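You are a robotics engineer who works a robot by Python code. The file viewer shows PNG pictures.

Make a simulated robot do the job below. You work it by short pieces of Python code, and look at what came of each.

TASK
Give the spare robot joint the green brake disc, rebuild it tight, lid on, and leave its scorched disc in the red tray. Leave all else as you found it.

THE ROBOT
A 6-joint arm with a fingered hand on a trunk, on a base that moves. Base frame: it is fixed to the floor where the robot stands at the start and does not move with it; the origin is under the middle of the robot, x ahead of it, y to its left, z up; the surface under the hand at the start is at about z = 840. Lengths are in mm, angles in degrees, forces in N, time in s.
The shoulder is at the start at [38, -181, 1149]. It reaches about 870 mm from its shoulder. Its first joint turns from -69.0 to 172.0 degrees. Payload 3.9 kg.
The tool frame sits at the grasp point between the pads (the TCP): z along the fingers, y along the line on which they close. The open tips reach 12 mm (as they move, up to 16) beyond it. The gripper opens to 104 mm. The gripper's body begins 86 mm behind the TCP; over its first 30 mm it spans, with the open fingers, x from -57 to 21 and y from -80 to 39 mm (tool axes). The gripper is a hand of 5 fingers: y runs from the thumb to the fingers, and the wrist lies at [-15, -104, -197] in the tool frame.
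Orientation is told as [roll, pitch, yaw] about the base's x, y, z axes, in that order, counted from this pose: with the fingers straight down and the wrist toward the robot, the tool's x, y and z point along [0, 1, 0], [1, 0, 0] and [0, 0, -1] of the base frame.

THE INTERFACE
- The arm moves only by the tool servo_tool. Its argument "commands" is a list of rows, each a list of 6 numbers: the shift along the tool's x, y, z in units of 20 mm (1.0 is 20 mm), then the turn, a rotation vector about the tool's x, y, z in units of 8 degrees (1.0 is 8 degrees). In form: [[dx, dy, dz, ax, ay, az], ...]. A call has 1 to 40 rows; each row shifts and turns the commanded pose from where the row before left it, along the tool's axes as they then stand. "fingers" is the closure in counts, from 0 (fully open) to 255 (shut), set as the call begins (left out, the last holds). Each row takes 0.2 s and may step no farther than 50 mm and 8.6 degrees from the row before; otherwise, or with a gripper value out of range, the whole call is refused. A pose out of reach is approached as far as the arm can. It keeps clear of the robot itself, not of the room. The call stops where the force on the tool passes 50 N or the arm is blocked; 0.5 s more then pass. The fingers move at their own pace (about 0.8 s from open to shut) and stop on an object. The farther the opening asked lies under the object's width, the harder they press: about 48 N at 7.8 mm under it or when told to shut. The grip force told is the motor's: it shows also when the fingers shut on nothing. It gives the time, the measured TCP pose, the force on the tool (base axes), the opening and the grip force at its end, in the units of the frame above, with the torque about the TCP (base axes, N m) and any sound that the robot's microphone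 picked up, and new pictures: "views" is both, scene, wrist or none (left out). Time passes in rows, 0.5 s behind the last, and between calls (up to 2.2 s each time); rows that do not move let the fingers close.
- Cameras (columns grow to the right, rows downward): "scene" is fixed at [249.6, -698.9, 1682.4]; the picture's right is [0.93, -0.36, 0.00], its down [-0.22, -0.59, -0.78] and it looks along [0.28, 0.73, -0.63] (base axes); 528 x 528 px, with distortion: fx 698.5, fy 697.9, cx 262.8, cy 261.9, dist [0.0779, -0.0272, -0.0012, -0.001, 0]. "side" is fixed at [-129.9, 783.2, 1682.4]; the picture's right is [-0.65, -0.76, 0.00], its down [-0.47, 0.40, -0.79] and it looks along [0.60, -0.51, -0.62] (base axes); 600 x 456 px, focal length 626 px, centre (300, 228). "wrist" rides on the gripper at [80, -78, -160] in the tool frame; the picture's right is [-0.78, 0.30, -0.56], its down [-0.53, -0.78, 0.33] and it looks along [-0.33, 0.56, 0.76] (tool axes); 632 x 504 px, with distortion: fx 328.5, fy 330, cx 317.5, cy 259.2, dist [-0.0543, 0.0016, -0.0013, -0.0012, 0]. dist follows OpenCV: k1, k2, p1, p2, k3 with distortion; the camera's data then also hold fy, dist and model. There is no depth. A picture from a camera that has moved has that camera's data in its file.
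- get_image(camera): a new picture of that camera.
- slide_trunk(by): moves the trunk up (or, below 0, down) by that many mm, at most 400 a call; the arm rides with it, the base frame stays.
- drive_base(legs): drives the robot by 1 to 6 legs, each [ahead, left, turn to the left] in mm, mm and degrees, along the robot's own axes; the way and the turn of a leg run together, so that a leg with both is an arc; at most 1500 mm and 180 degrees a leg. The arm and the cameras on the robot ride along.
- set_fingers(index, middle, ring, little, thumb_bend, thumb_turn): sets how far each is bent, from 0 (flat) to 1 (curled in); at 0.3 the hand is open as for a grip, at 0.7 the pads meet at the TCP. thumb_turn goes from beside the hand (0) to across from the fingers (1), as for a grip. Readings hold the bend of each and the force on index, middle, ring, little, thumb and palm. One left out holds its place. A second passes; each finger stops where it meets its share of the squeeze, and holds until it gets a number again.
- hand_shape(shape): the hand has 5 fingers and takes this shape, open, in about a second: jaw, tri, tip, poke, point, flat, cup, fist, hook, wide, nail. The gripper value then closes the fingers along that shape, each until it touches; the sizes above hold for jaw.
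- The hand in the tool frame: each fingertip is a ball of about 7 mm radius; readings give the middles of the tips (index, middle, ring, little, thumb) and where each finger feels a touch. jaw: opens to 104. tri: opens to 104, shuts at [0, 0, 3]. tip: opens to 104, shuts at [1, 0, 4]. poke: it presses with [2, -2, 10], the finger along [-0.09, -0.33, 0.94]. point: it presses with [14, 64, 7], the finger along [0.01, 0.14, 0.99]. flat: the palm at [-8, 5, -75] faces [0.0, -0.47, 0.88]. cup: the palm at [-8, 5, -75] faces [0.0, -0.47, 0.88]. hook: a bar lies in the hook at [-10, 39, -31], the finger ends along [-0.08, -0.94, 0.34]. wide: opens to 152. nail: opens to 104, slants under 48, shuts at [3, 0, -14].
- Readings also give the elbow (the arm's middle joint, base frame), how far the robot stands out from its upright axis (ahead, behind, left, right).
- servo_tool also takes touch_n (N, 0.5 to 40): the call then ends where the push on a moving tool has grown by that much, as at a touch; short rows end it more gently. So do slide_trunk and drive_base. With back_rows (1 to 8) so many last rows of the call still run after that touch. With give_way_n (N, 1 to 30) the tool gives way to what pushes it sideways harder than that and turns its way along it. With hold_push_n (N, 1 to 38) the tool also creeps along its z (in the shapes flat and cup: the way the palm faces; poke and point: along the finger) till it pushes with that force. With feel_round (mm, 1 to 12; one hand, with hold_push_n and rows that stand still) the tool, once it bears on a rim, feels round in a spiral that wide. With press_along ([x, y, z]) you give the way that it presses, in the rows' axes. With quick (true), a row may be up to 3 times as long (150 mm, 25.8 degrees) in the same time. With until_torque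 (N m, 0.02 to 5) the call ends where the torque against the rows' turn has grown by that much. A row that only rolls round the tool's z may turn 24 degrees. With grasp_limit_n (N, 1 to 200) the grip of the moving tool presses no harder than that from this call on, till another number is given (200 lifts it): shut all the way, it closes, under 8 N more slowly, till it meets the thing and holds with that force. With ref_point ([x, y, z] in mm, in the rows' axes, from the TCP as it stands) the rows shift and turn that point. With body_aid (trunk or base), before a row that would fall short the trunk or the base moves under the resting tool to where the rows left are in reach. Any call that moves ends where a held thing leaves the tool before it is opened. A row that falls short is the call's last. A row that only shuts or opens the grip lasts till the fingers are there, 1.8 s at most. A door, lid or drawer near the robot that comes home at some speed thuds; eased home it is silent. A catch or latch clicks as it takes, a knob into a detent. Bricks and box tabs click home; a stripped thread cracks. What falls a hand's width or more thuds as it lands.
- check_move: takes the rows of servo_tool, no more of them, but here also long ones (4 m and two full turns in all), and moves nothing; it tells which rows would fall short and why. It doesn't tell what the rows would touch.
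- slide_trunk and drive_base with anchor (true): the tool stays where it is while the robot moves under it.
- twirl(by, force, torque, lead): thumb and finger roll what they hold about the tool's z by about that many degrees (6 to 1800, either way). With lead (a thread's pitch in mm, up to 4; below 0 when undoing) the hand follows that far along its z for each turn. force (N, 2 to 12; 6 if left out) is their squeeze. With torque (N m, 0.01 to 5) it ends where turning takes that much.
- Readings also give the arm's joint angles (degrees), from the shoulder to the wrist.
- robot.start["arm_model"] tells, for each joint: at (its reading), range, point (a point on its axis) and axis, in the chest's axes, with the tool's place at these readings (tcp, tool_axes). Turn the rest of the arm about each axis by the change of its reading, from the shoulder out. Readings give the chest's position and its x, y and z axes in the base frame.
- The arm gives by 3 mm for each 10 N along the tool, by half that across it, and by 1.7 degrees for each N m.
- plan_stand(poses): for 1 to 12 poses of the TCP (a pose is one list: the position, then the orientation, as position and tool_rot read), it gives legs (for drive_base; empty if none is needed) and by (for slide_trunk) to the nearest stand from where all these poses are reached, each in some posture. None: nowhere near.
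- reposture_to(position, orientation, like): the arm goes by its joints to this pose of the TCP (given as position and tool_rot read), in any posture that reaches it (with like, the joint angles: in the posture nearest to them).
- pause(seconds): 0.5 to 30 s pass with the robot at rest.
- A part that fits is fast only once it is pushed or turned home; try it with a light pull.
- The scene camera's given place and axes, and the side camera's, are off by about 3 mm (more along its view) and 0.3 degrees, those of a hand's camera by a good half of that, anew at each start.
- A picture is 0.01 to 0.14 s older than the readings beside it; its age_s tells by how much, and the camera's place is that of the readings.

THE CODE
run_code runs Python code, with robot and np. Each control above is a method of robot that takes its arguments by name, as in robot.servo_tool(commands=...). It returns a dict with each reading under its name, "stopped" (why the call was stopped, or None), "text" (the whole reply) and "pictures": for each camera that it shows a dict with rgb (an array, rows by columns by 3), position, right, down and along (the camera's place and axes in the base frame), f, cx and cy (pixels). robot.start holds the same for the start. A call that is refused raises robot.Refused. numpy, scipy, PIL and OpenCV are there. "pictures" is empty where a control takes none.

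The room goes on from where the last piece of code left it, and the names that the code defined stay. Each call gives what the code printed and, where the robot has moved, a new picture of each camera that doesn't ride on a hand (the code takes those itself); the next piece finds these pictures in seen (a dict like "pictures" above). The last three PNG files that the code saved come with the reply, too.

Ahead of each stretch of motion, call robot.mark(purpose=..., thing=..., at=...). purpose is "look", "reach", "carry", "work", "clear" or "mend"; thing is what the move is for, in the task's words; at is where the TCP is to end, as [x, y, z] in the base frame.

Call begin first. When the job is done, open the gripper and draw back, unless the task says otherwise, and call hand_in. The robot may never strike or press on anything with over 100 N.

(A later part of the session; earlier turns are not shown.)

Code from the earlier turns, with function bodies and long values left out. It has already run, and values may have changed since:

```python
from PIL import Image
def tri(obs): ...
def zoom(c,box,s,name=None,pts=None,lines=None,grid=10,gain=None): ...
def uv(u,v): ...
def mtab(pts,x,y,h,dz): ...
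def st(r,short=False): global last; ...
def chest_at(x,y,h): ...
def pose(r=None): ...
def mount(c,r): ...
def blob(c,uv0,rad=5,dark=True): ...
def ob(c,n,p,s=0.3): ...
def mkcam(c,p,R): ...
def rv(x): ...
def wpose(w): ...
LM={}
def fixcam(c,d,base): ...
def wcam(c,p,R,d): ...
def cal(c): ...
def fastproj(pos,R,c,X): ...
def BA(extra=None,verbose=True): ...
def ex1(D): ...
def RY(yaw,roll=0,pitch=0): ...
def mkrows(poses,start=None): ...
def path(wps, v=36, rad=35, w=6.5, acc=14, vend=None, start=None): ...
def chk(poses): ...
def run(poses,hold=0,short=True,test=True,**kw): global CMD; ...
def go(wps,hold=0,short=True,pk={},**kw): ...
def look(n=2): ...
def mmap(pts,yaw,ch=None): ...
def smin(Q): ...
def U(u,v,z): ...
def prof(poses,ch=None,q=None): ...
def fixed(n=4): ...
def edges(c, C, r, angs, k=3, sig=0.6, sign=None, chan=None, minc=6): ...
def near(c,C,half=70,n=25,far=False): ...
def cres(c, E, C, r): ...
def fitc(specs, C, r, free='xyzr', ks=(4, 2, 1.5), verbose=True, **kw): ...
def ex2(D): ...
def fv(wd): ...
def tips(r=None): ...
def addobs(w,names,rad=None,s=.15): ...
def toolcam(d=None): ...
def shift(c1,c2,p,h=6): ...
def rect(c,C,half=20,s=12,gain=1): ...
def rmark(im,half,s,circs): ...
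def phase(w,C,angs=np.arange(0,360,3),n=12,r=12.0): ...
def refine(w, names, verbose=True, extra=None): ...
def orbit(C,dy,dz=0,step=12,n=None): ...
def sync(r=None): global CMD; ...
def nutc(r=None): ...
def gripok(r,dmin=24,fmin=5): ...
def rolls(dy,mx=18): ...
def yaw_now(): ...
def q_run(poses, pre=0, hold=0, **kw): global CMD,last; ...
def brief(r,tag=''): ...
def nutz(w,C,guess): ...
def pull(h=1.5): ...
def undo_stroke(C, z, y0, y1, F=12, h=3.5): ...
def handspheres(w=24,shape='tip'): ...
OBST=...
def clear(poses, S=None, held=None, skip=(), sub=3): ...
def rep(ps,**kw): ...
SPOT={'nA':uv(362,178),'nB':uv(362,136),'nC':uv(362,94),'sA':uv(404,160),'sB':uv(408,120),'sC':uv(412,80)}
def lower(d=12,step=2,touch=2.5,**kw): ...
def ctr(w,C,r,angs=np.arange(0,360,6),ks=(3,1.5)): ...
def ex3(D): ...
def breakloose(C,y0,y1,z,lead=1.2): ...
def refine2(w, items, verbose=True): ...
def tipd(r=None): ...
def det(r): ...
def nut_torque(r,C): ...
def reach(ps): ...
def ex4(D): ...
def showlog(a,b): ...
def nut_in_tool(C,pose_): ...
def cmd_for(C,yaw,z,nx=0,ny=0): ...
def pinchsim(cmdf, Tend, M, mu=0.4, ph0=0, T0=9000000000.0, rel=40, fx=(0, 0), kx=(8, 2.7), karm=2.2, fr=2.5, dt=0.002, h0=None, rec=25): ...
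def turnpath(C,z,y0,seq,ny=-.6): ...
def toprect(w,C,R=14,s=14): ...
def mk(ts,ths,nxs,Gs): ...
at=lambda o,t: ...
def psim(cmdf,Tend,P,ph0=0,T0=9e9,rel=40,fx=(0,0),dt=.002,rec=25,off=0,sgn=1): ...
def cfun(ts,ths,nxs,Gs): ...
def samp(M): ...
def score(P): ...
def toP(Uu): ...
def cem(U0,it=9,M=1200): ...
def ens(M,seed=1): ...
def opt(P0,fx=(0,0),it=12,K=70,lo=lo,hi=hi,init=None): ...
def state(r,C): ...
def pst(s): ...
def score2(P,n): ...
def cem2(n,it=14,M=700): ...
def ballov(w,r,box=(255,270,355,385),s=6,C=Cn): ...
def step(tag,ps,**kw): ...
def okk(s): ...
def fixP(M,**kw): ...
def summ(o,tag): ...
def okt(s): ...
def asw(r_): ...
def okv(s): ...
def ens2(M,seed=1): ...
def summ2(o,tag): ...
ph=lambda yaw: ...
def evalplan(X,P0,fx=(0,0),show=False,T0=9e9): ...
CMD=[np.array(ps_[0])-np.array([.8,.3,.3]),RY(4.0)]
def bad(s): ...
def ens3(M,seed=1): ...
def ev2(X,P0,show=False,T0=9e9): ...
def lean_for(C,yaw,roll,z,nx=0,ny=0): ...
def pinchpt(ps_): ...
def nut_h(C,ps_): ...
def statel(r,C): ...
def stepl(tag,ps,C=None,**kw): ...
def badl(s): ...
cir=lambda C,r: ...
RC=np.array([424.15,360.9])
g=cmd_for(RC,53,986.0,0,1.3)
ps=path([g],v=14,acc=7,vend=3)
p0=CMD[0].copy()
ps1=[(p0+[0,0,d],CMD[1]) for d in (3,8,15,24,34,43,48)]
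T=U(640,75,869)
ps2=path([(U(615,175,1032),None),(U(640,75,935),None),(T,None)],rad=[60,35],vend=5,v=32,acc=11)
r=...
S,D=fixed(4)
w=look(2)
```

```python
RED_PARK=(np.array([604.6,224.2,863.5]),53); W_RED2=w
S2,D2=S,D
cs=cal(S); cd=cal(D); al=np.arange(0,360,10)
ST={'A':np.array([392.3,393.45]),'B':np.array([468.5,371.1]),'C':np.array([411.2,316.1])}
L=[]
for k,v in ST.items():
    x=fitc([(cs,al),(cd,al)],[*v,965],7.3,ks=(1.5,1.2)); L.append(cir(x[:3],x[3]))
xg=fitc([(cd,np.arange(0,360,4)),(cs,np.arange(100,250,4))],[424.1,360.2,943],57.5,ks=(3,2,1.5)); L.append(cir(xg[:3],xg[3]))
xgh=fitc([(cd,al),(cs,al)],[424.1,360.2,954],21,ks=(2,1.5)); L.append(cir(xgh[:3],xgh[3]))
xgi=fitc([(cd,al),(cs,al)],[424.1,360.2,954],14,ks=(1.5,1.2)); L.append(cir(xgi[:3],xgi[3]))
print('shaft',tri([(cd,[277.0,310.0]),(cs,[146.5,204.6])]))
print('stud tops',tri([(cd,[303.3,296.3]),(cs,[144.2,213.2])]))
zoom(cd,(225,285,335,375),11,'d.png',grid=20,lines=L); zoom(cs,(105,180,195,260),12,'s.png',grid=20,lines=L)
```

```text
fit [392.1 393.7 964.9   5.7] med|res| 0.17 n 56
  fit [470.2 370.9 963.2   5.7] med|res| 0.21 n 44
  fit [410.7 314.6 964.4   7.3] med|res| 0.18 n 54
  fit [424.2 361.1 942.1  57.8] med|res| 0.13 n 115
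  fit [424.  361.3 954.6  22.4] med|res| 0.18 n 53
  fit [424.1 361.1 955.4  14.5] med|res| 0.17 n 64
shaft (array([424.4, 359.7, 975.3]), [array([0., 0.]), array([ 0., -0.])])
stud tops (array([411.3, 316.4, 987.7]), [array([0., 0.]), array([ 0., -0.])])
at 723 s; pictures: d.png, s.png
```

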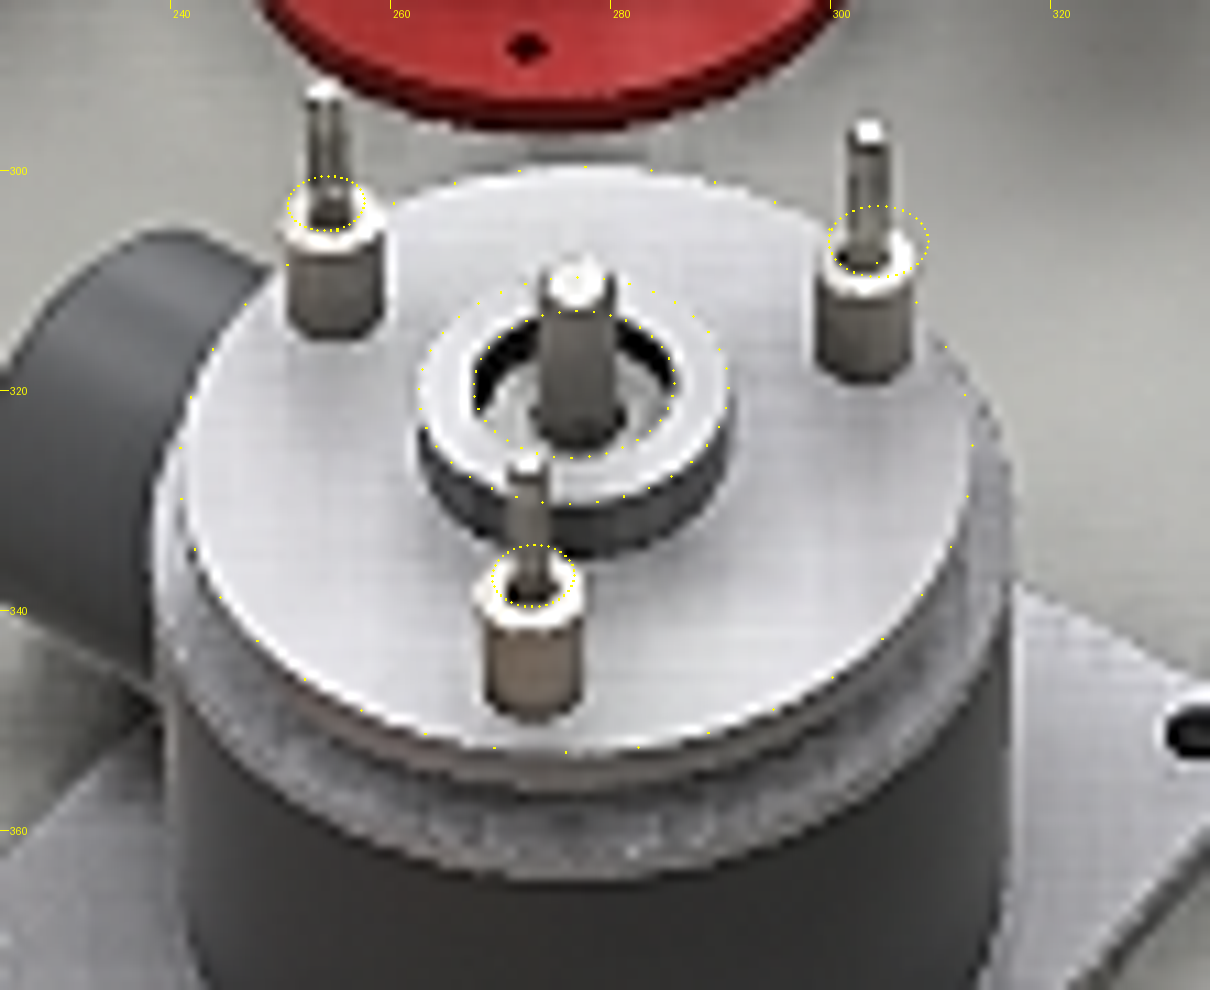

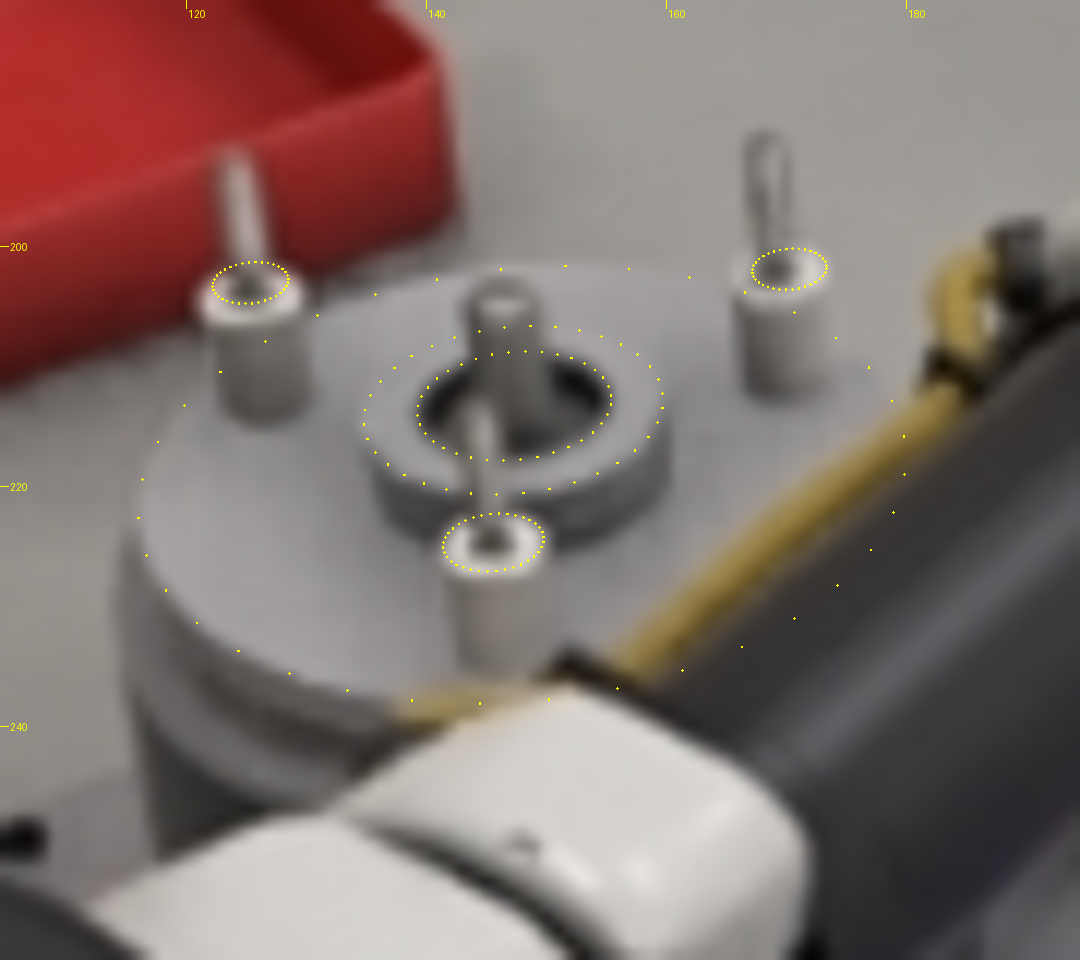

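```python
print(tri([(cd,[272.7,338.5]),(cs,[125.4,204.4])]))
print(tri([(cd,[254.9,304.7]),(cs,[169.3,202.4])]))
print(tri([(cd,[303.0,308.3]),(cs,[145.5,225.0])]))
LM['tC']=np.array([411.25,316.25,987.7]); LM['shaft']=np.array([424.1,360.2,975.3])
for k in ('stack','hub'): del OBST[k]
OBST['grey']=(424.1,361.0,58,942.5); OBST['ghub']=(424.1,361.0,22.5,955); OBST['shaft']=(424.1,360.2,5.5,976)
OBST['red']=(604.6,224.2,58,851); OBST['redhub']=(604.6,224.2,23,863)
for k,v in ST.items(): OBST['sp'+k]=(*v,8,963)
for k,yws in (('B',(60,70,80,90,103)),('A',(35,44,55)),('C',(-16,0,15,25,35))):
    for yw in yws:
        g=cmd_for(ST[k],yw,959.5,0,0); sv=list(CMD); 
        up=(g[0]+[0,0,50],g[1]); CMD[0],CMD[1]=up
        c_=clear([g],S=handspheres(26,'tri'),skip=('sp'+k,'st'+k)); CMD[0],CMD[1]=sv
        print(k,yw,c_[:3],reach(path([(CMD[0]+[0,0,150],None),up,g])))
```

```text
(array([391.9, 394.3, 961.6]), [array([0.1, 0.1]), array([ 0., -0.])])
(array([468.1, 371.5, 961.9]), [array([-0.2, -0.2]), array([-0.2,  0.2])])
(array([410.9, 317.3, 961.9]), [array([-0., -0.]), array([-0.,  0.])])
B 60 [(5.1, 'ghub', [468.0, 371.0, 960.0]), (6.0, 'grey', [468.0, 371.0, 960.0]), (17.5, 'shaft', [468.0, 371.0, 960.0])] (True, 'every row is in reach')
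B 70 [(6.0, 'grey', [468.0, 371.0, 960.0]), (8.3, 'ghub', [468.0, 371.0, 960.0]), (18.5, 'housing', [468.0, 371.0, 960.0])] (True, 'every row is in reach')
B 80 [(6.0, 'grey', [468.0, 371.0, 960.0]), (11.6, 'ghub', [468.0, 371.0, 960.0]), (18.5, 'housing', [468.0, 371.0, 960.0])] (True, 'every row is in reach')
B 90 [(6.0, 'grey', [468.0, 371.0, 960.0]), (14.8, 'ghub', [468.0, 371.0, 960.0]), (18.5, 'housing', [468.0, 371.0, 960.0])] (True, 'every row is in reach')
B 103 [(6.0, 'grey', [468.0, 371.0, 960.0]), (11.6, 'ghub', [468.0, 371.0, 960.0]), (18.5, 'housing', [468.0, 371.0, 960.0])] (True, 'every row is in reach')
A 35 [(6.0, 'grey', [392.0, 393.0, 960.0]), (7.2, 'ghub', [392.0, 393.0, 960.0]), (18.5, 'housing', [392.0, 393.0, 960.0])] (True, 'every row is in reach')
A 44 [(6.0, 'grey', [392.0, 393.0, 960.0]), (10.6, 'ghub', [392.0, 393.0, 960.0]), (18.5, 'housing', [392.0, 393.0, 960.0])] (True, 'every row is in reach')
A 55 [(6.0, 'grey', [392.0, 393.0, 960.0]), (14.7, 'ghub', [392.0, 393.0, 960.0]), (18.5, 'housing', [392.0, 393.0, 960.0])] (True, 'every row is in reach')
C -16 [(6.0, 'grey', [411.0, 316.0, 960.0]), (12.7, 'ghub', [411.0, 316.0, 960.0]), (18.5, 'housing', [411.0, 316.0, 960.0])] (True, 'every row is in reach')
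C 0 [(6.0, 'grey', [411.0, 316.0, 960.0]), (6.9, 'ghub', [411.0, 316.0, 960.0]), (18.5, 'housing', [411.0, 316.0, 960.0])] (True, 'every row is in reach')
C 15 [(2.0, 'ghub', [411.0, 316.0, 960.0]), (6.0, 'grey', [411.0, 316.0, 960.0]), (16.2, 'shaft', [411.0, 316.0, 960.0])] (True, 'every row is in reach')
C 25 [(-0.8, 'ghub', [411.0, 316.0, 960.0]), (6.0, 'grey', [411.0, 316.0, 960.0]), (11.1, 'shaft', [411.0, 316.0, 960.0])] (True, 'every row is in reach')
C 35 [(-2.7, 'ghub', [411.0, 316.0, 960.0]), (6.0, 'grey', [411.0, 316.0, 960.0]), (6.4, 'shaft', [411.0, 316.0, 960.0])] (True, 'every row is in reach')
at 723 s; pictures: scene, side
```

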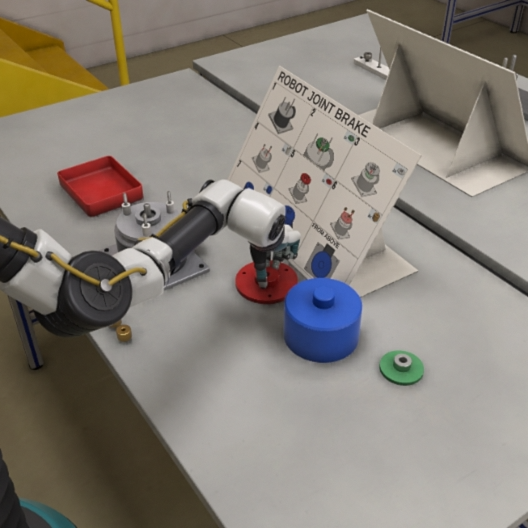

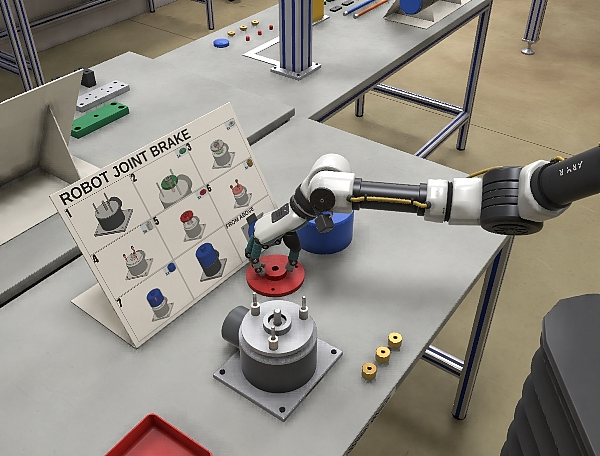

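```python
w=W_RED2; refine(w,['s+-']); c=cal(w)
x=fitc([(c,np.arange(70,230,4)),(cd,np.arange(60,230,4)),(cs,np.arange(130,300,4))],[605,225,851],57.7,ks=(3,2,1.5))
x2=fitc([(c,al)],[605,225,862.5],7,free='xyz',ks=(2,1.5))
L=[cir(x[:3],57.7),cir([x[0],x[1],842.6],57.7)]
zoom(cd,(235,245,315,305),14,'d.png',grid=20,lines=L); zoom(cs,(225,255,305,315),14,'s.png',grid=20,lines=L)
zoom(c,(180,225,380,445),5,'w.png',grid=20,lines=L)
```

```text
refine n 1 d [-0.8  0.9  0.4  0.   0.  -0. ] res 0.2826205690453776 pose [604.4 225.3 864. ] [-0.1 -0.  53. ]
  fit [603.8 226.  850.7  57.8] med|res| 0.16 n 114
  fit [603.5 225.9 863.8   7. ] med|res| 0.08 n 36
at 723 s; pictures: d.png, s.png, w.png
```

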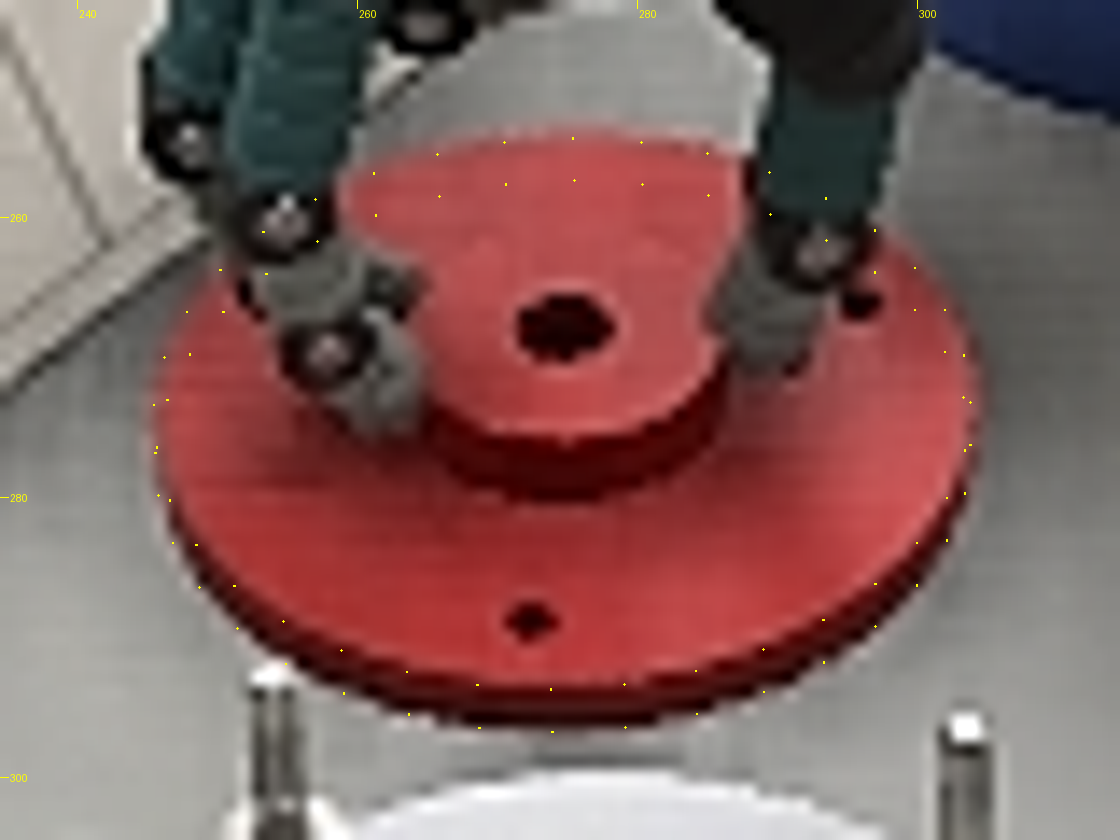

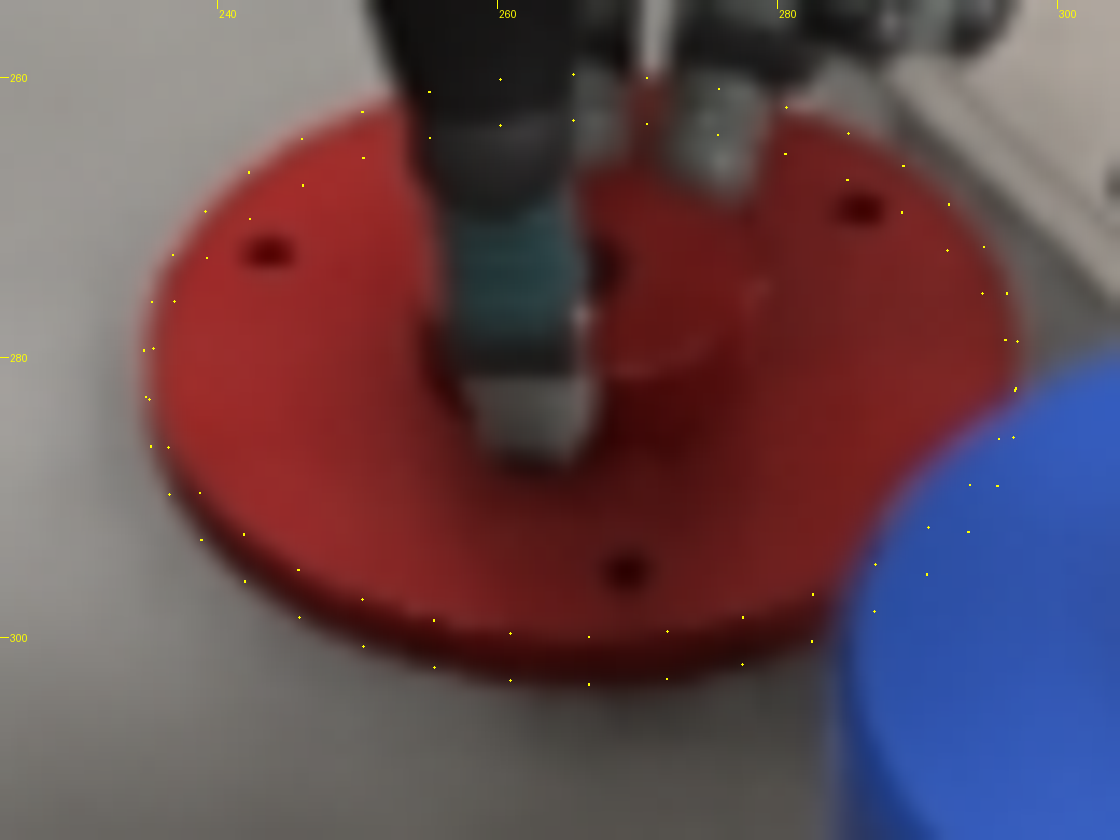

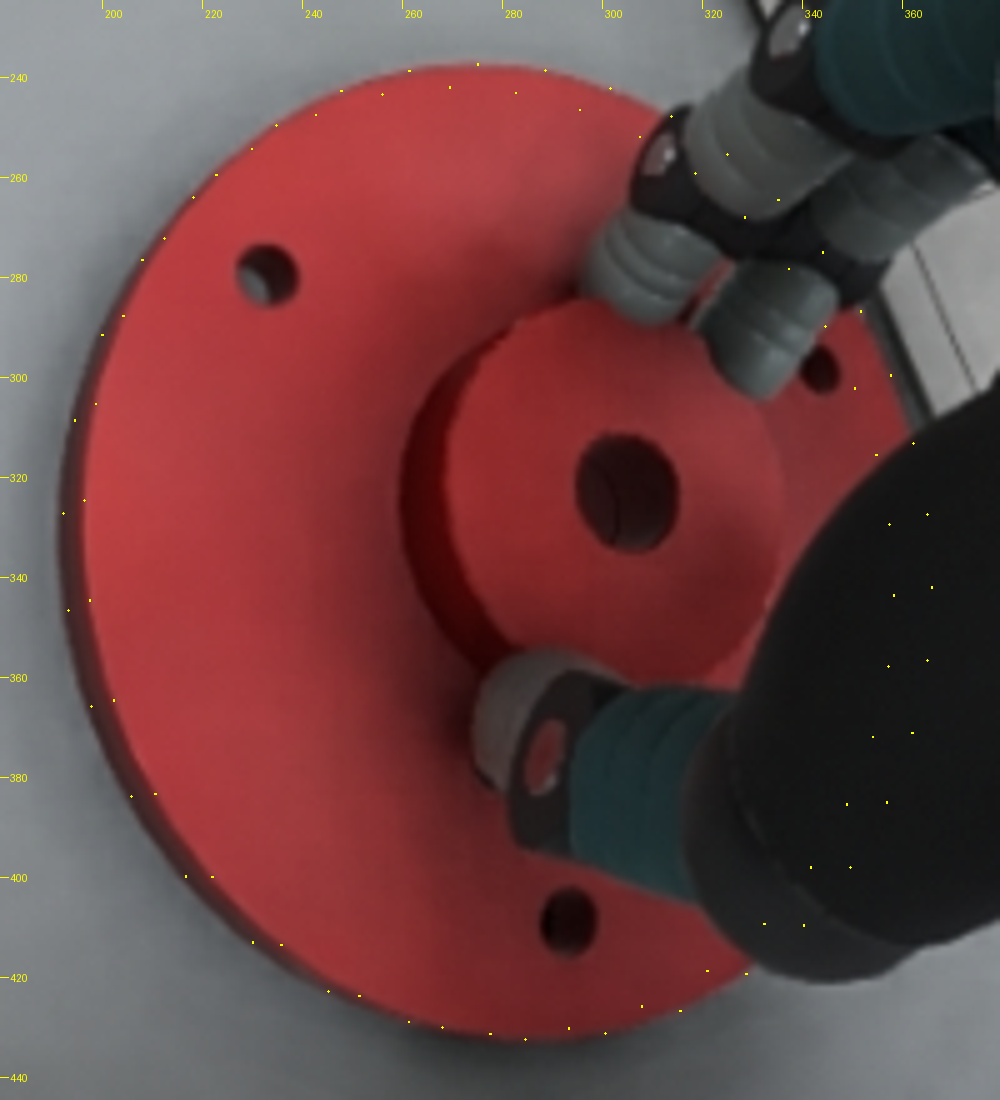

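```python
RED_XY=np.array([603.8,226.0]); OBST['red']=(*RED_XY,58,851); OBST['redhub']=(*RED_XY,23,863.5)
CMD[0]=RED_PARK[0].copy(); p0=CMD[0].copy()
up=cmd_for(ST['B'],82,1004,0,0)
ps=path([(p0+[0,0,50],None),(np.array([540,300,1030]),68),(up[0]+[6,-6,22],82),up],rad=[35,60,18])
ok=reach(ps); print(ok); pr=rep(ps,S=handspheres(58,'tri'))
robot.mark(purpose='reach',thing='first spacer',at=[468.3,371.6,960.])
r=q_run(ps,pre=1,hold=1,fingers=fv(58)); brief(r,'over')
w=look(2); refine(w,['s-+','s--','s++','tA','tC']); Image.fromarray(w['rgb']).save('w.png'); c=cal(w)
zoom(c,(120,250,340,470),5,'w2.png',grid=20,lines=[cir([*v,963],7.5) for v in ST.values()],pts=[LM['tA'],LM['tB'],LM['tC']])
```

```text
(True, 'every row is in reach')
rows 11 margin 28.0 smin 69.0 dq 6.0 [(4.6, 'red', [605.0, 224.0, 867.0]), (4.8, 'redhub', [605.0, 224.0, 867.0]), (26.3, 'stB', [468.0, 371.0, 1004.0]), (38.6, 'lid', [605.0, 224.0, 867.0])]
over t726.8 p[468.6, 370.5, 1004.0] yaw82.0 F[0.4, -0.9, 0.0] Mz0.02 ff0.0,0.1 i[ 9.1 36.2  4.1] th[ -0.5 -37.7   2.9] 
  refine n 2 d [-0.7  0.3 -0.1  0.   0.  -0. ] res 0.38101343297938683 pose [ 467.8  370.4 1003.3] [-0.1 -0.  82. ]
at 727 s; pictures: scene, side, w.png, w2.png
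```

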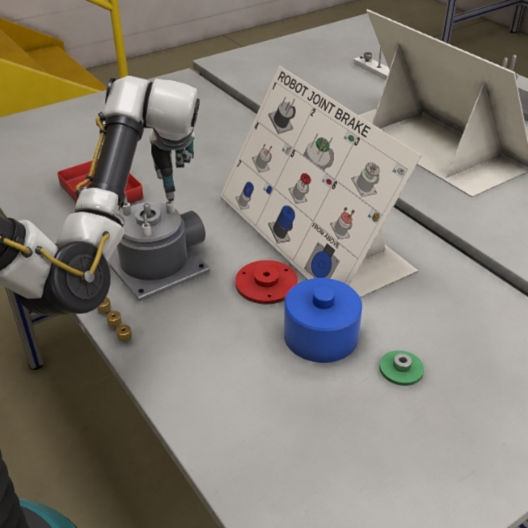

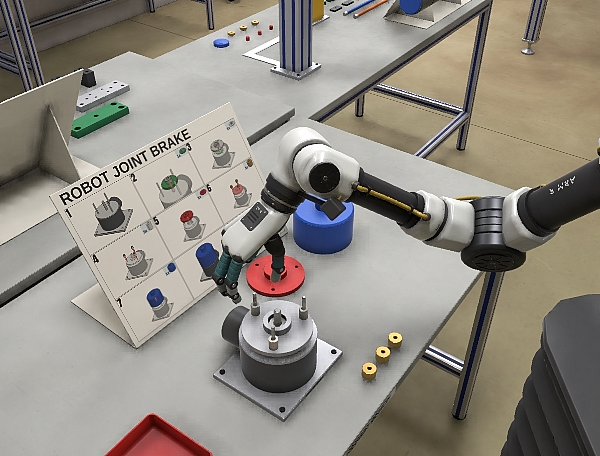

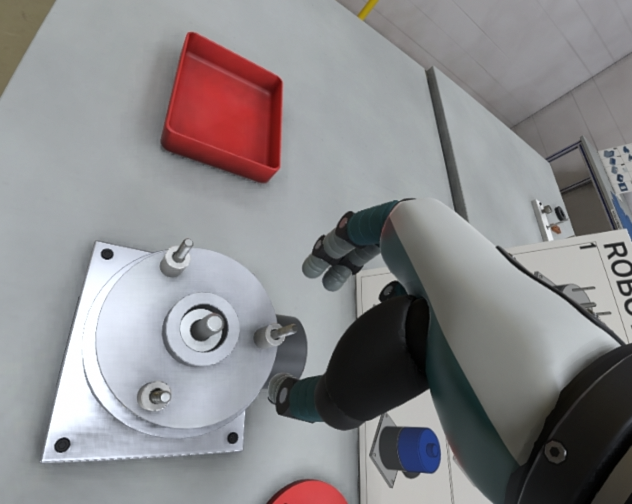

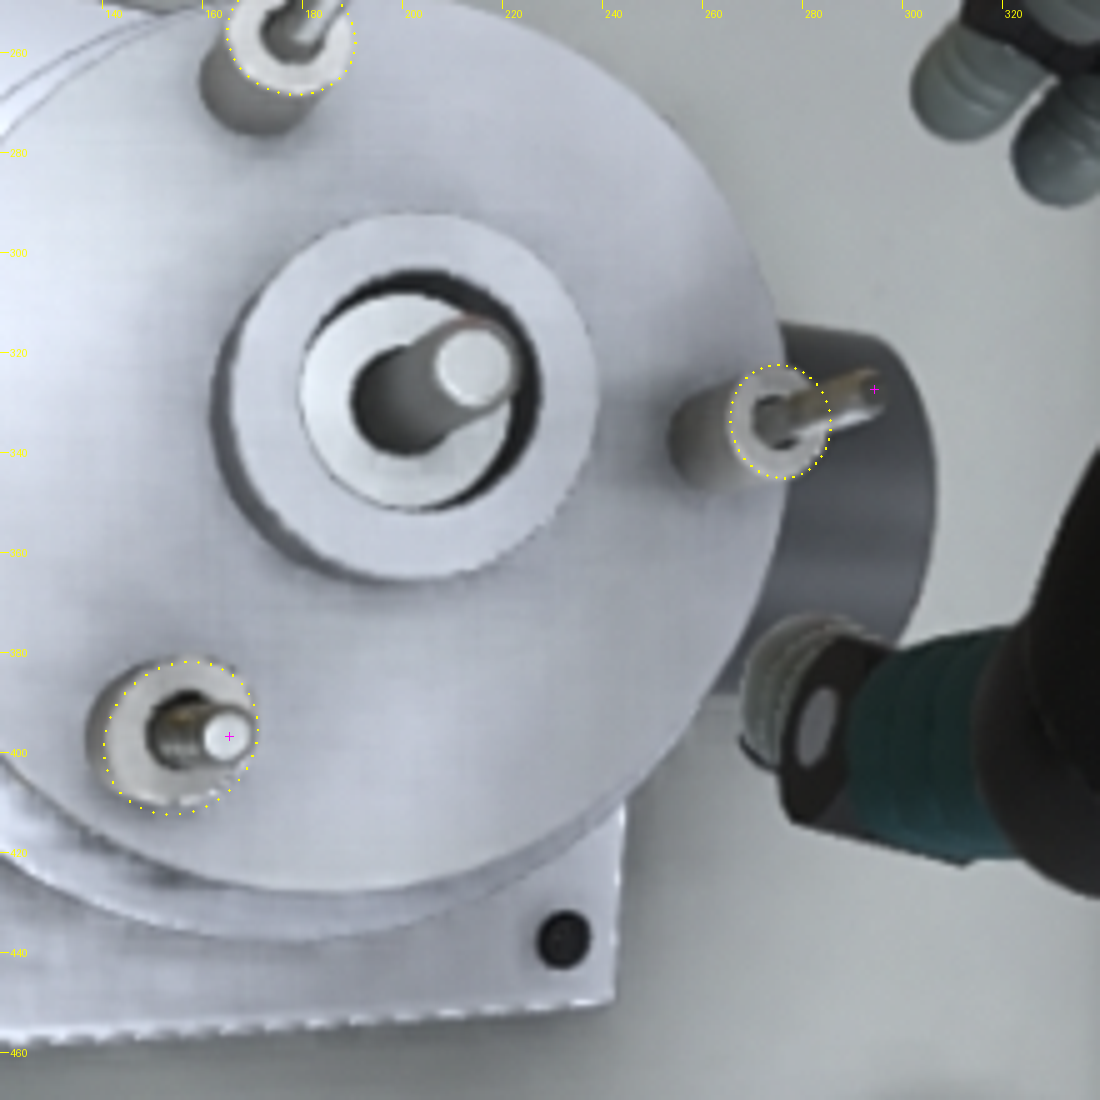

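```python
for k,v in ST.items():
    x=fitc([(c,al)],[*v,963],7.5,free='xyr',ks=(2,1.5))
xb=fitc([(c,np.arange(120,330,10))],[*ST['C'],963],3.9,free='xyr',ks=(1.5,1))
g=cmd_for(ST['B']+[0,.2],82,960.5,0,1.0)
ps=path([g],v=16,acc=6,vend=3)
r=q_run(ps,hold=1,fingers=fv(27)); brief(r,'down'); print(r['fingertips'])
if not r['stopped'] and np.linalg.norm(r['ft_force'])<4:
    r=q_run([],hold=2,fingers=255,grasp_limit_n=9); brief(r,'grip'); det(r); print(r['fingertips'],r['finger forces'])
    w=look(2); refine(w,['s-+','s--','s++','tA','tC']); c=cal(w)
    zoom(c,(230,260,370,400),8,'w2.png',grid=20,lines=[cir([*ST['B'],963],7.5)],pts=[LM['tB']])
    S,D=fixed(2); zoom(D,(205,255,315,355),10,'d.png',grid=20)
```

```text
fit [392.1 393.3 963.    7.2] med|res| 0.13 n 30
  fit [468.  370.8 963.    7.5] med|res| 0.18 n 32
  fit [410.8 316.6 963.    7.1] med|res| 0.24 n 34
  fit [411.4 316.8 963.    4. ] med|res| 0.05 n 21
down t728.3 p[467.4, 370.9, 962.2] yaw82.0 F[0.0, -0.6, -0.7] Mz0.01 ff0.0,0.0 i[ 8.7 19.   4.5] th[  0.1 -20.6   2.6] 
[[8.7, 19.0, 4.5], [-9.2, 20.2, 3.9], [-24.5, -7.1, -55.3], [-36.7, -8.8, -61.1], [0.1, -20.6, 2.6]]
grip t730.3 p[467.4, 371.0, 962.4] yaw82.0 F[0.0, -0.01, -0.03] Mz-0.02 ff4.1,8.0 i[9.1 7.6 3.9] th[ -0.7 -12.    2.2] 
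   d 19.6 w 7.1 g 8.8 [[4.8, 3.6, 3.9], [-6.8, 5.8, 3.1], None, None, [0.4, -6.2, 2.9]] F [0.3, 0.3, 0.7] M [-0.02, -0.02, -0.02] None
[[9.1, 7.6, 3.9], [-9.2, 10.5, 4.2], [-23.5, -8.6, -62.9], [-36.0, -7.8, -68.3], [-0.7, -12.0, 2.2]] [4.1, 4.4, 0.0, 0.1, 8.0, 0.0]
  refine n 2 d [ 0.  -0.3 -0.1 -0.  -0.   0. ] res 0.1626129123886244 pose [467.4 370.8 961.9] [ 0.  0. 82.]
at 730 s; pictures: scene, side, w2.png, d.png
```

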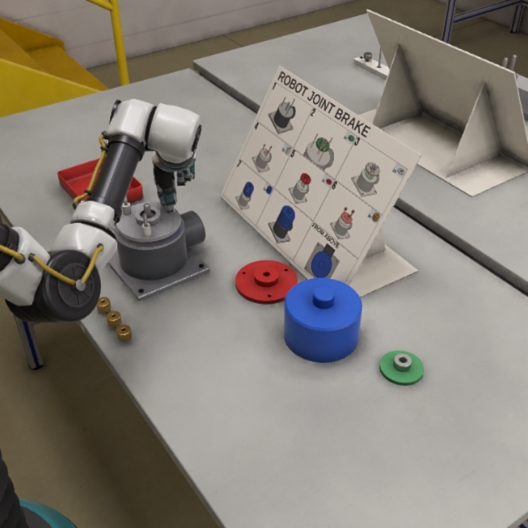

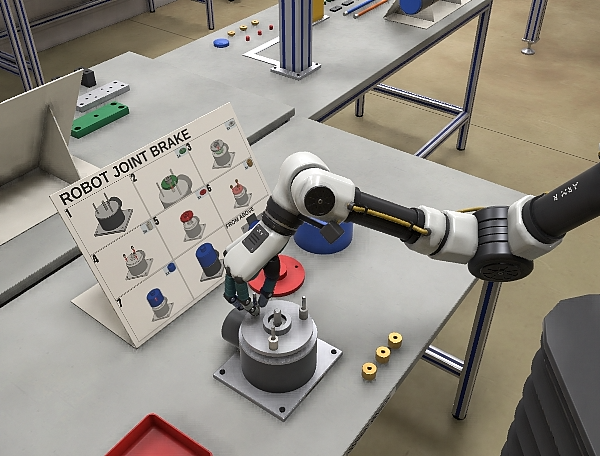

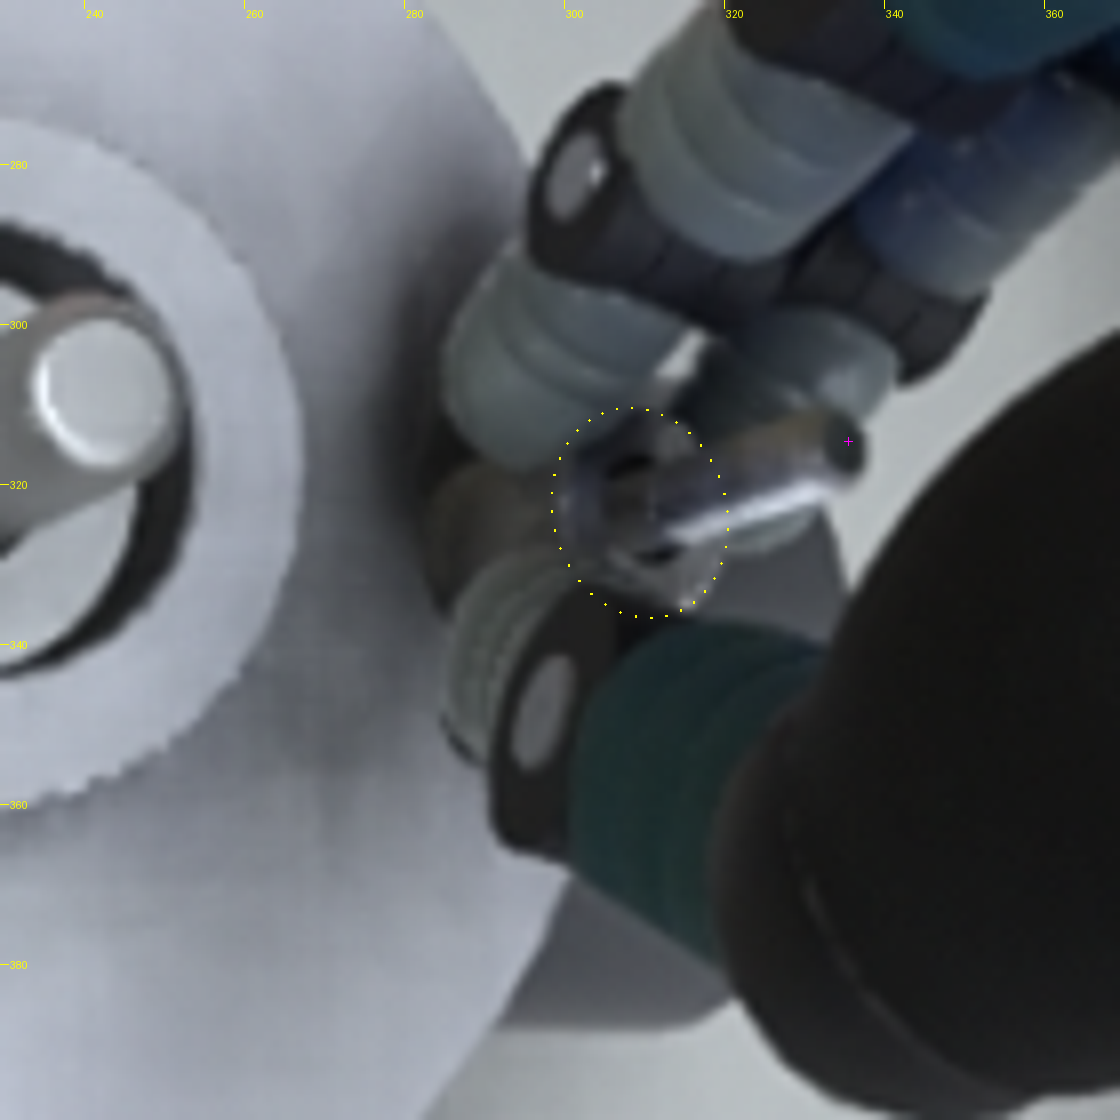

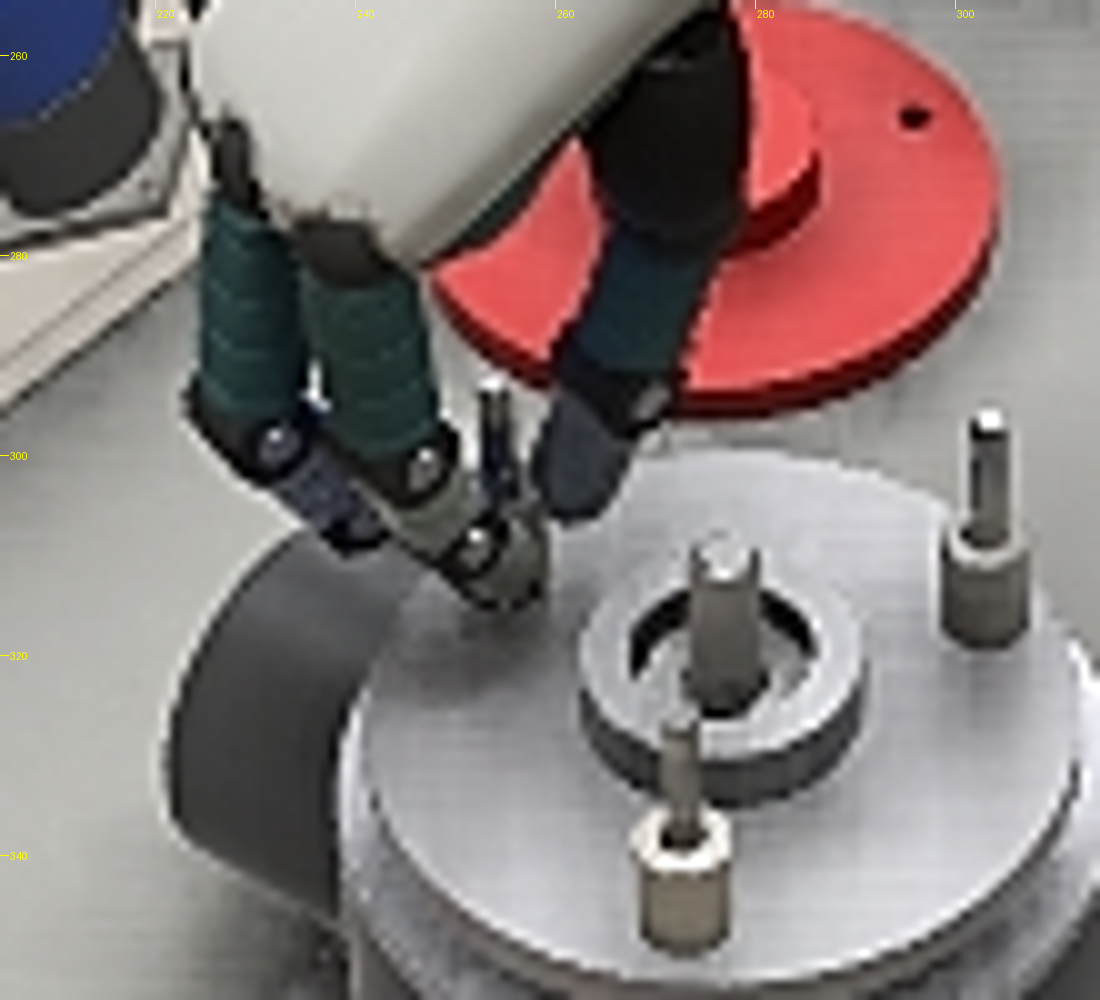

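```python
def carry_plan(T,yw,lift,via=None,zdown=None,**pk):
    p0=CMD[0].copy(); n=max(3,int(np.ceil(lift/14))+2); ss=(1-np.cos(np.linspace(0,np.pi*.72,n+1)[1:])); ss/=ss[-1]
    ps1=[(p0+[0,0,lift*s],CMD[1]) for s in ss]; top=ps1[-1][0]
    wps=[(top+[0,0,14],None)]+(via or [])+[(np.r_[T[:2],T[2]+40],yw),(np.array(T),yw)]
    k=dict(rad=[13]+[45]*len(via or [])+[25],vend=5); k.update(pk)
    ps2=path(wps,start=ps1[-1],**k)
    return ps1+ps2
for nm,T,yw,via in [('L1',U(385,345,867),75,[(U(415,320,1022),78)]),('L2',U(385,385,867),75,[(U(415,335,1022),78)]),('L3',U(385,425,867),78,[(U(420,350,1022),80)]),
                    ('R1',U(408,118,867),55,[(U(440,175,1010),62)]),('R2',U(410,78,867),55,[(U(440,170,1010),62)])]:
    ps=carry_plan(T,yw,50,via); print(nm,T,reach(ps+[(T-[0,0,7],RY(yw))])); pr=rep(ps,S=handspheres(16,'tri'),held=(7.5,20),skip=('spB','stB','grey'))
```

```text
L1 [292.3 426.4 867. ] (False, "would fall short: row 14, 15, 16, 17, 18, 19 (row 14: the arm would meet the robot's body; short by 13.0 mm and 0.0 degrees; another posture of the arm reaches ")
rows 18 margin 13.0 smin 67.0 dq 9.0 [(11.2, 'housing', [468.0, 370.0, 961.0]), (12.3, 'ghub', [468.0, 370.0, 961.0]), (13.4, 'stA', [369.0, 398.0, 1021.0]), (16.2, 'boss', [468.0, 370.0, 961.0])]
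L2 [282.9 465.2 867. ] (False, "would fall short: row 14, 15, 16, 17 (row 14: the arm would meet the robot's body; short by 25.0 mm and 1.0 degrees; another posture of the arm reaches the last")
rows 19 margin 8.0 smin 70.0 dq 9.0 [(11.2, 'housing', [468.0, 370.0, 961.0]), (12.3, 'ghub', [468.0, 370.0, 961.0]), (14.7, 'stA', [377.0, 404.0, 1023.0]), (16.2, 'boss', [468.0, 370.0, 961.0])]
L3 [273.4 504.1 867. ] (False, "would fall short: row 13, 14, 15, 16, 17 (row 13: the arm would meet the robot's body; short by 11.0 mm and 0.0 degrees; another posture of the arm reaches the ")
rows 19 margin 5.0 smin 73.0 dq 8.0 [(11.2, 'housing', [468.0, 370.0, 961.0]), (12.3, 'ghub', [468.0, 370.0, 961.0]), (15.1, 'stA', [385.0, 410.0, 1023.0]), (16.2, 'boss', [468.0, 370.0, 961.0])]
R1 [368.4 211.3 867. ] (True, 'every row is in reach')
rows 18 margin 12.0 smin 34.0 dq 10.0 [(6.4, 'stC', [412.0, 304.0, 1014.0]), (11.2, 'housing', [468.0, 370.0, 961.0]), (12.0, 'pC', [368.0, 211.0, 867.0]), (12.3, 'ghub', [468.0, 370.0, 961.0])]
R2 [379.9 172.9 867. ] (False, "would fall short: row 13, 14 (row 13: the arm can't take that pose from this posture; short by 12.0 mm and 1.0 degrees; another posture of the arm reaches the l")
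rows 18 margin 12.0 smin 0.0 dq 16.0 [(7.0, 'stC', [417.0, 306.0, 1015.0]), (11.2, 'housing', [468.0, 370.0, 961.0]), (12.3, 'ghub', [468.0, 370.0, 961.0]), (16.2, 'boss', [468.0, 370.0, 961.0])]
at 730 s; pictures: scene, side
```

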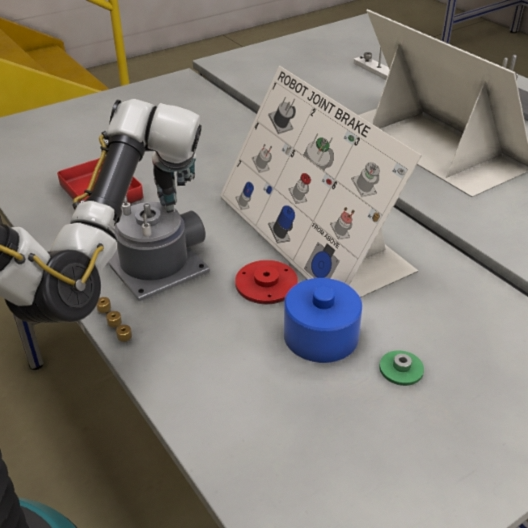

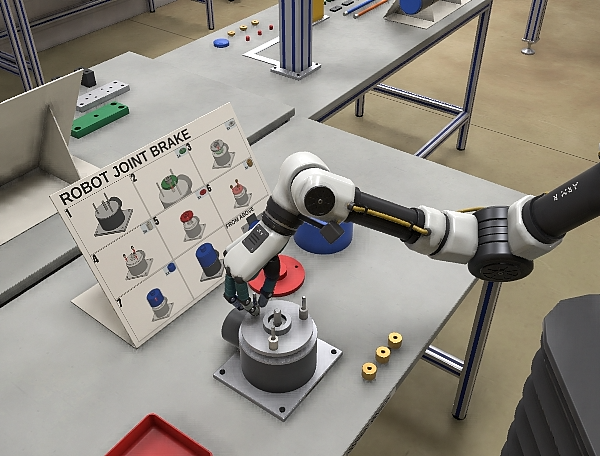

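```python
for nm,T,yw,via in [('M1',U(640,385,867),75,[(U(615,350,1020),78)]),('M2',U(600,385,867),70,[(U(590,350,1020),76)]),('M3',U(560,385,867),70,[(U(560,360,1020),76)]),('M3b',U(560,385,867),55,[(U(560,360,1020),66)]),
                    ('R1',U(550,125,867),60,[(U(550,150,1015),66)]),('R2',U(510,125,867),55,[(U(520,150,1015),62)]),('R3',U(470,125,867),50,[(U(490,150,1015),55)])]:
    ps=carry_plan(T,yw,50,via); print(nm,T,reach(ps+[(T-[0,0,7],RY(yw))])); pr=rep(ps,S=handspheres(16,'tri'),held=(7.5,20),skip=('spB','stB','grey'))
```

```text
M1 [530.6 525.6 867. ] (False, 'would fall short: row 18 (row 18: the arm is stretched; short by 8.0 mm and 0.0 degrees; the last pose is in reach with the trunk moved by -150.0 mm; with body_')
rows 17 margin -99.0 smin 1.0 dq 14.0 [(11.2, 'housing', [468.0, 370.0, 961.0]), (12.3, 'ghub', [468.0, 370.0, 961.0]), (16.2, 'boss', [468.0, 370.0, 961.0]), (28.0, 'shaft', [468.0, 370.0, 961.0])]
M2 [491.7 516.1 867. ] (True, 'every row is in reach')
rows 17 margin 25.0 smin 67.0 dq 8.0 [(11.2, 'housing', [468.0, 370.0, 961.0]), (12.3, 'ghub', [468.0, 370.0, 961.0]), (16.2, 'boss', [468.0, 370.0, 961.0]), (28.0, 'shaft', [468.0, 370.0, 961.0])]
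M3 [452.9 506.7 867. ] (True, 'every row is in reach')
rows 17 margin 24.0 smin 82.0 dq 7.0 [(11.2, 'housing', [468.0, 370.0, 961.0]), (12.3, 'ghub', [468.0, 370.0, 961.0]), (16.2, 'boss', [468.0, 370.0, 961.0]), (26.8, 'stA', [453.0, 507.0, 867.0])]
M3b [452.9 506.7 867. ] (True, 'every row is in reach')
rows 17 margin 22.0 smin 82.0 dq 10.0 [(11.2, 'housing', [468.0, 370.0, 961.0]), (12.3, 'ghub', [468.0, 370.0, 961.0]), (16.2, 'boss', [468.0, 370.0, 961.0]), (20.8, 'stA', [453.0, 507.0, 867.0])]
R1 [504.7 251.7 867. ] (True, 'every row is in reach')
rows 16 margin 27.0 smin 59.0 dq 8.0 [(11.2, 'housing', [468.0, 370.0, 961.0]), (12.3, 'ghub', [468.0, 370.0, 961.0]), (16.2, 'boss', [468.0, 370.0, 961.0]), (26.8, 'red', [505.0, 252.0, 867.0])]
R2 [465.9 242.2 867. ] (True, 'every row is in reach')
rows 17 margin 27.0 smin 49.0 dq 10.0 [(11.2, 'housing', [468.0, 370.0, 961.0]), (12.3, 'ghub', [468.0, 370.0, 961.0]), (16.2, 'boss', [468.0, 370.0, 961.0]), (28.0, 'shaft', [468.0, 370.0, 961.0])]
R3 [427.  232.8 867. ] (True, 'every row is in reach')
rows 18 margin 20.0 smin 39.0 dq 11.0 [(11.2, 'housing', [468.0, 370.0, 961.0]), (12.3, 'ghub', [468.0, 370.0, 961.0]), (16.2, 'boss', [468.0, 370.0, 961.0]), (27.5, 'shaft', [464.0, 353.0, 1023.0])]
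at 730 s; pictures: scene, side
```

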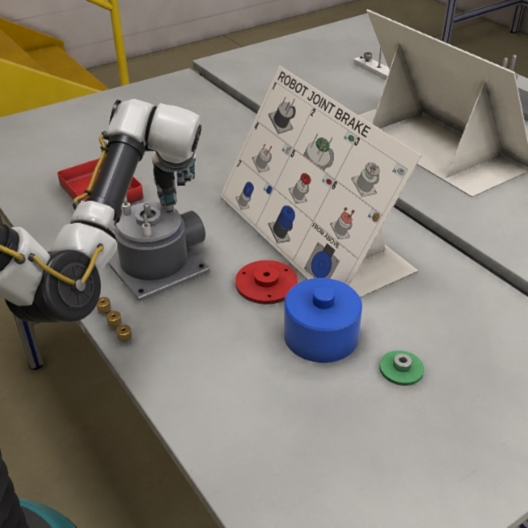

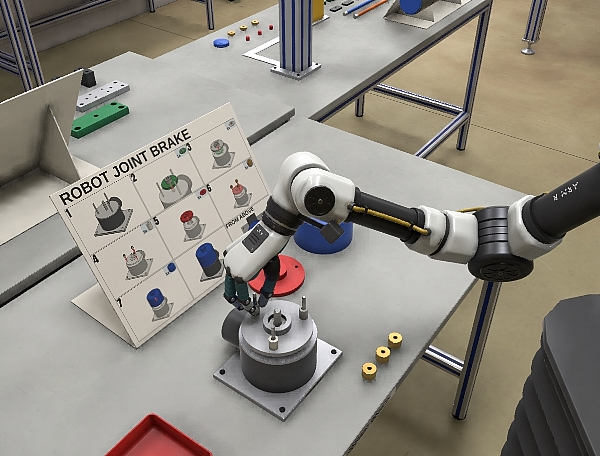

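```python
st0=(np.array([424.1,360.5,1020.]),RY(53))
for via in [(U(560,130,1015),U(520,50,915)),(U(545,125,1005),U(515,50,905)),(U(570,125,1005),U(525,55,905))]:
    ps=path([(via[0],None),(via[1],None),(U(510,42,895),None),(U(510,42,862),None)],start=st0,rad=[50,30,15])
    pr=prof(path([st0])+ps); print(pr[:,3].min(),pr[:,4].min(),pr[:,5].max())
SPOT.update(sB=uv(545,125),sA=uv(505,125),sC=uv(465,125))
T=np.r_[SPOT['sB'],867]
ps=carry_plan(T,60,50,[(U(548,150,1018),66)]); ok=reach(ps); print(ok); pr=rep(ps,S=handspheres(16,'tri'),held=(7.5,20),skip=('spB','stB','grey'))
print(pr[:,:3])
robot.mark(purpose='carry',thing='first spacer: lift it off its stud and stand it aside',at=[float(T[0]),float(T[1]),862.])
r=q_run(ps,hold=1,views='wrist'); brief(r,'over'); det(r); w=asw(r)
zoom(w,(230,260,370,400),8,'w2.png',grid=20)
```

```text
23.0 35.0 11.0
23.0 37.0 11.0
23.0 45.0 10.0
(True, 'every row is in reach')
rows 17 margin 27.0 smin 58.0 dq 7.0 [(11.2, 'housing', [468.0, 370.0, 961.0]), (12.3, 'ghub', [468.0, 370.0, 961.0]), (16.2, 'boss', [468.0, 370.0, 961.0]), (28.0, 'shaft', [468.0, 370.0, 961.0])]
[[ 468.  370.  963.]
 [ 468.  370.  969.]
 [ 468.  370.  978.]
 [ 468.  370.  989.]
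 [ 468.  370. 1000.]
 [ 468.  370. 1010.]
 [ 469.  369. 1019.]
 [ 474.  350. 1023.]
 [ 483.  320. 1021.]
 [ 492.  291. 1013.]
 [ 497.  271.  990.]
 [ 498.  262.  959.]
 [ 499.  255.  929.]
 [ 500.  251.  902.]
 [ 500.  251.  883.]
 [ 500.  251.  871.]
 [ 500.  251.  867.]]
over t735.0 p[500.5, 252.5, 868.9] yaw60.1 F[0.5, -0.6, -1.3] Mz-0.03 ff4.4,7.9 i[9.1 7.6 3.9] th[  0.7 -11.4   2.3] 
   d 19.0 w 7.2 g 9.1 [[4.7, 3.7, 3.7], [-6.6, 6.1, 3.3], None, None, [0.5, -6.3, 2.9]] F [0.5, -0.6, -1.3] M [-0.02, -0.01, -0.03] None
at 735 s; pictures: scene, side, w2.png
```

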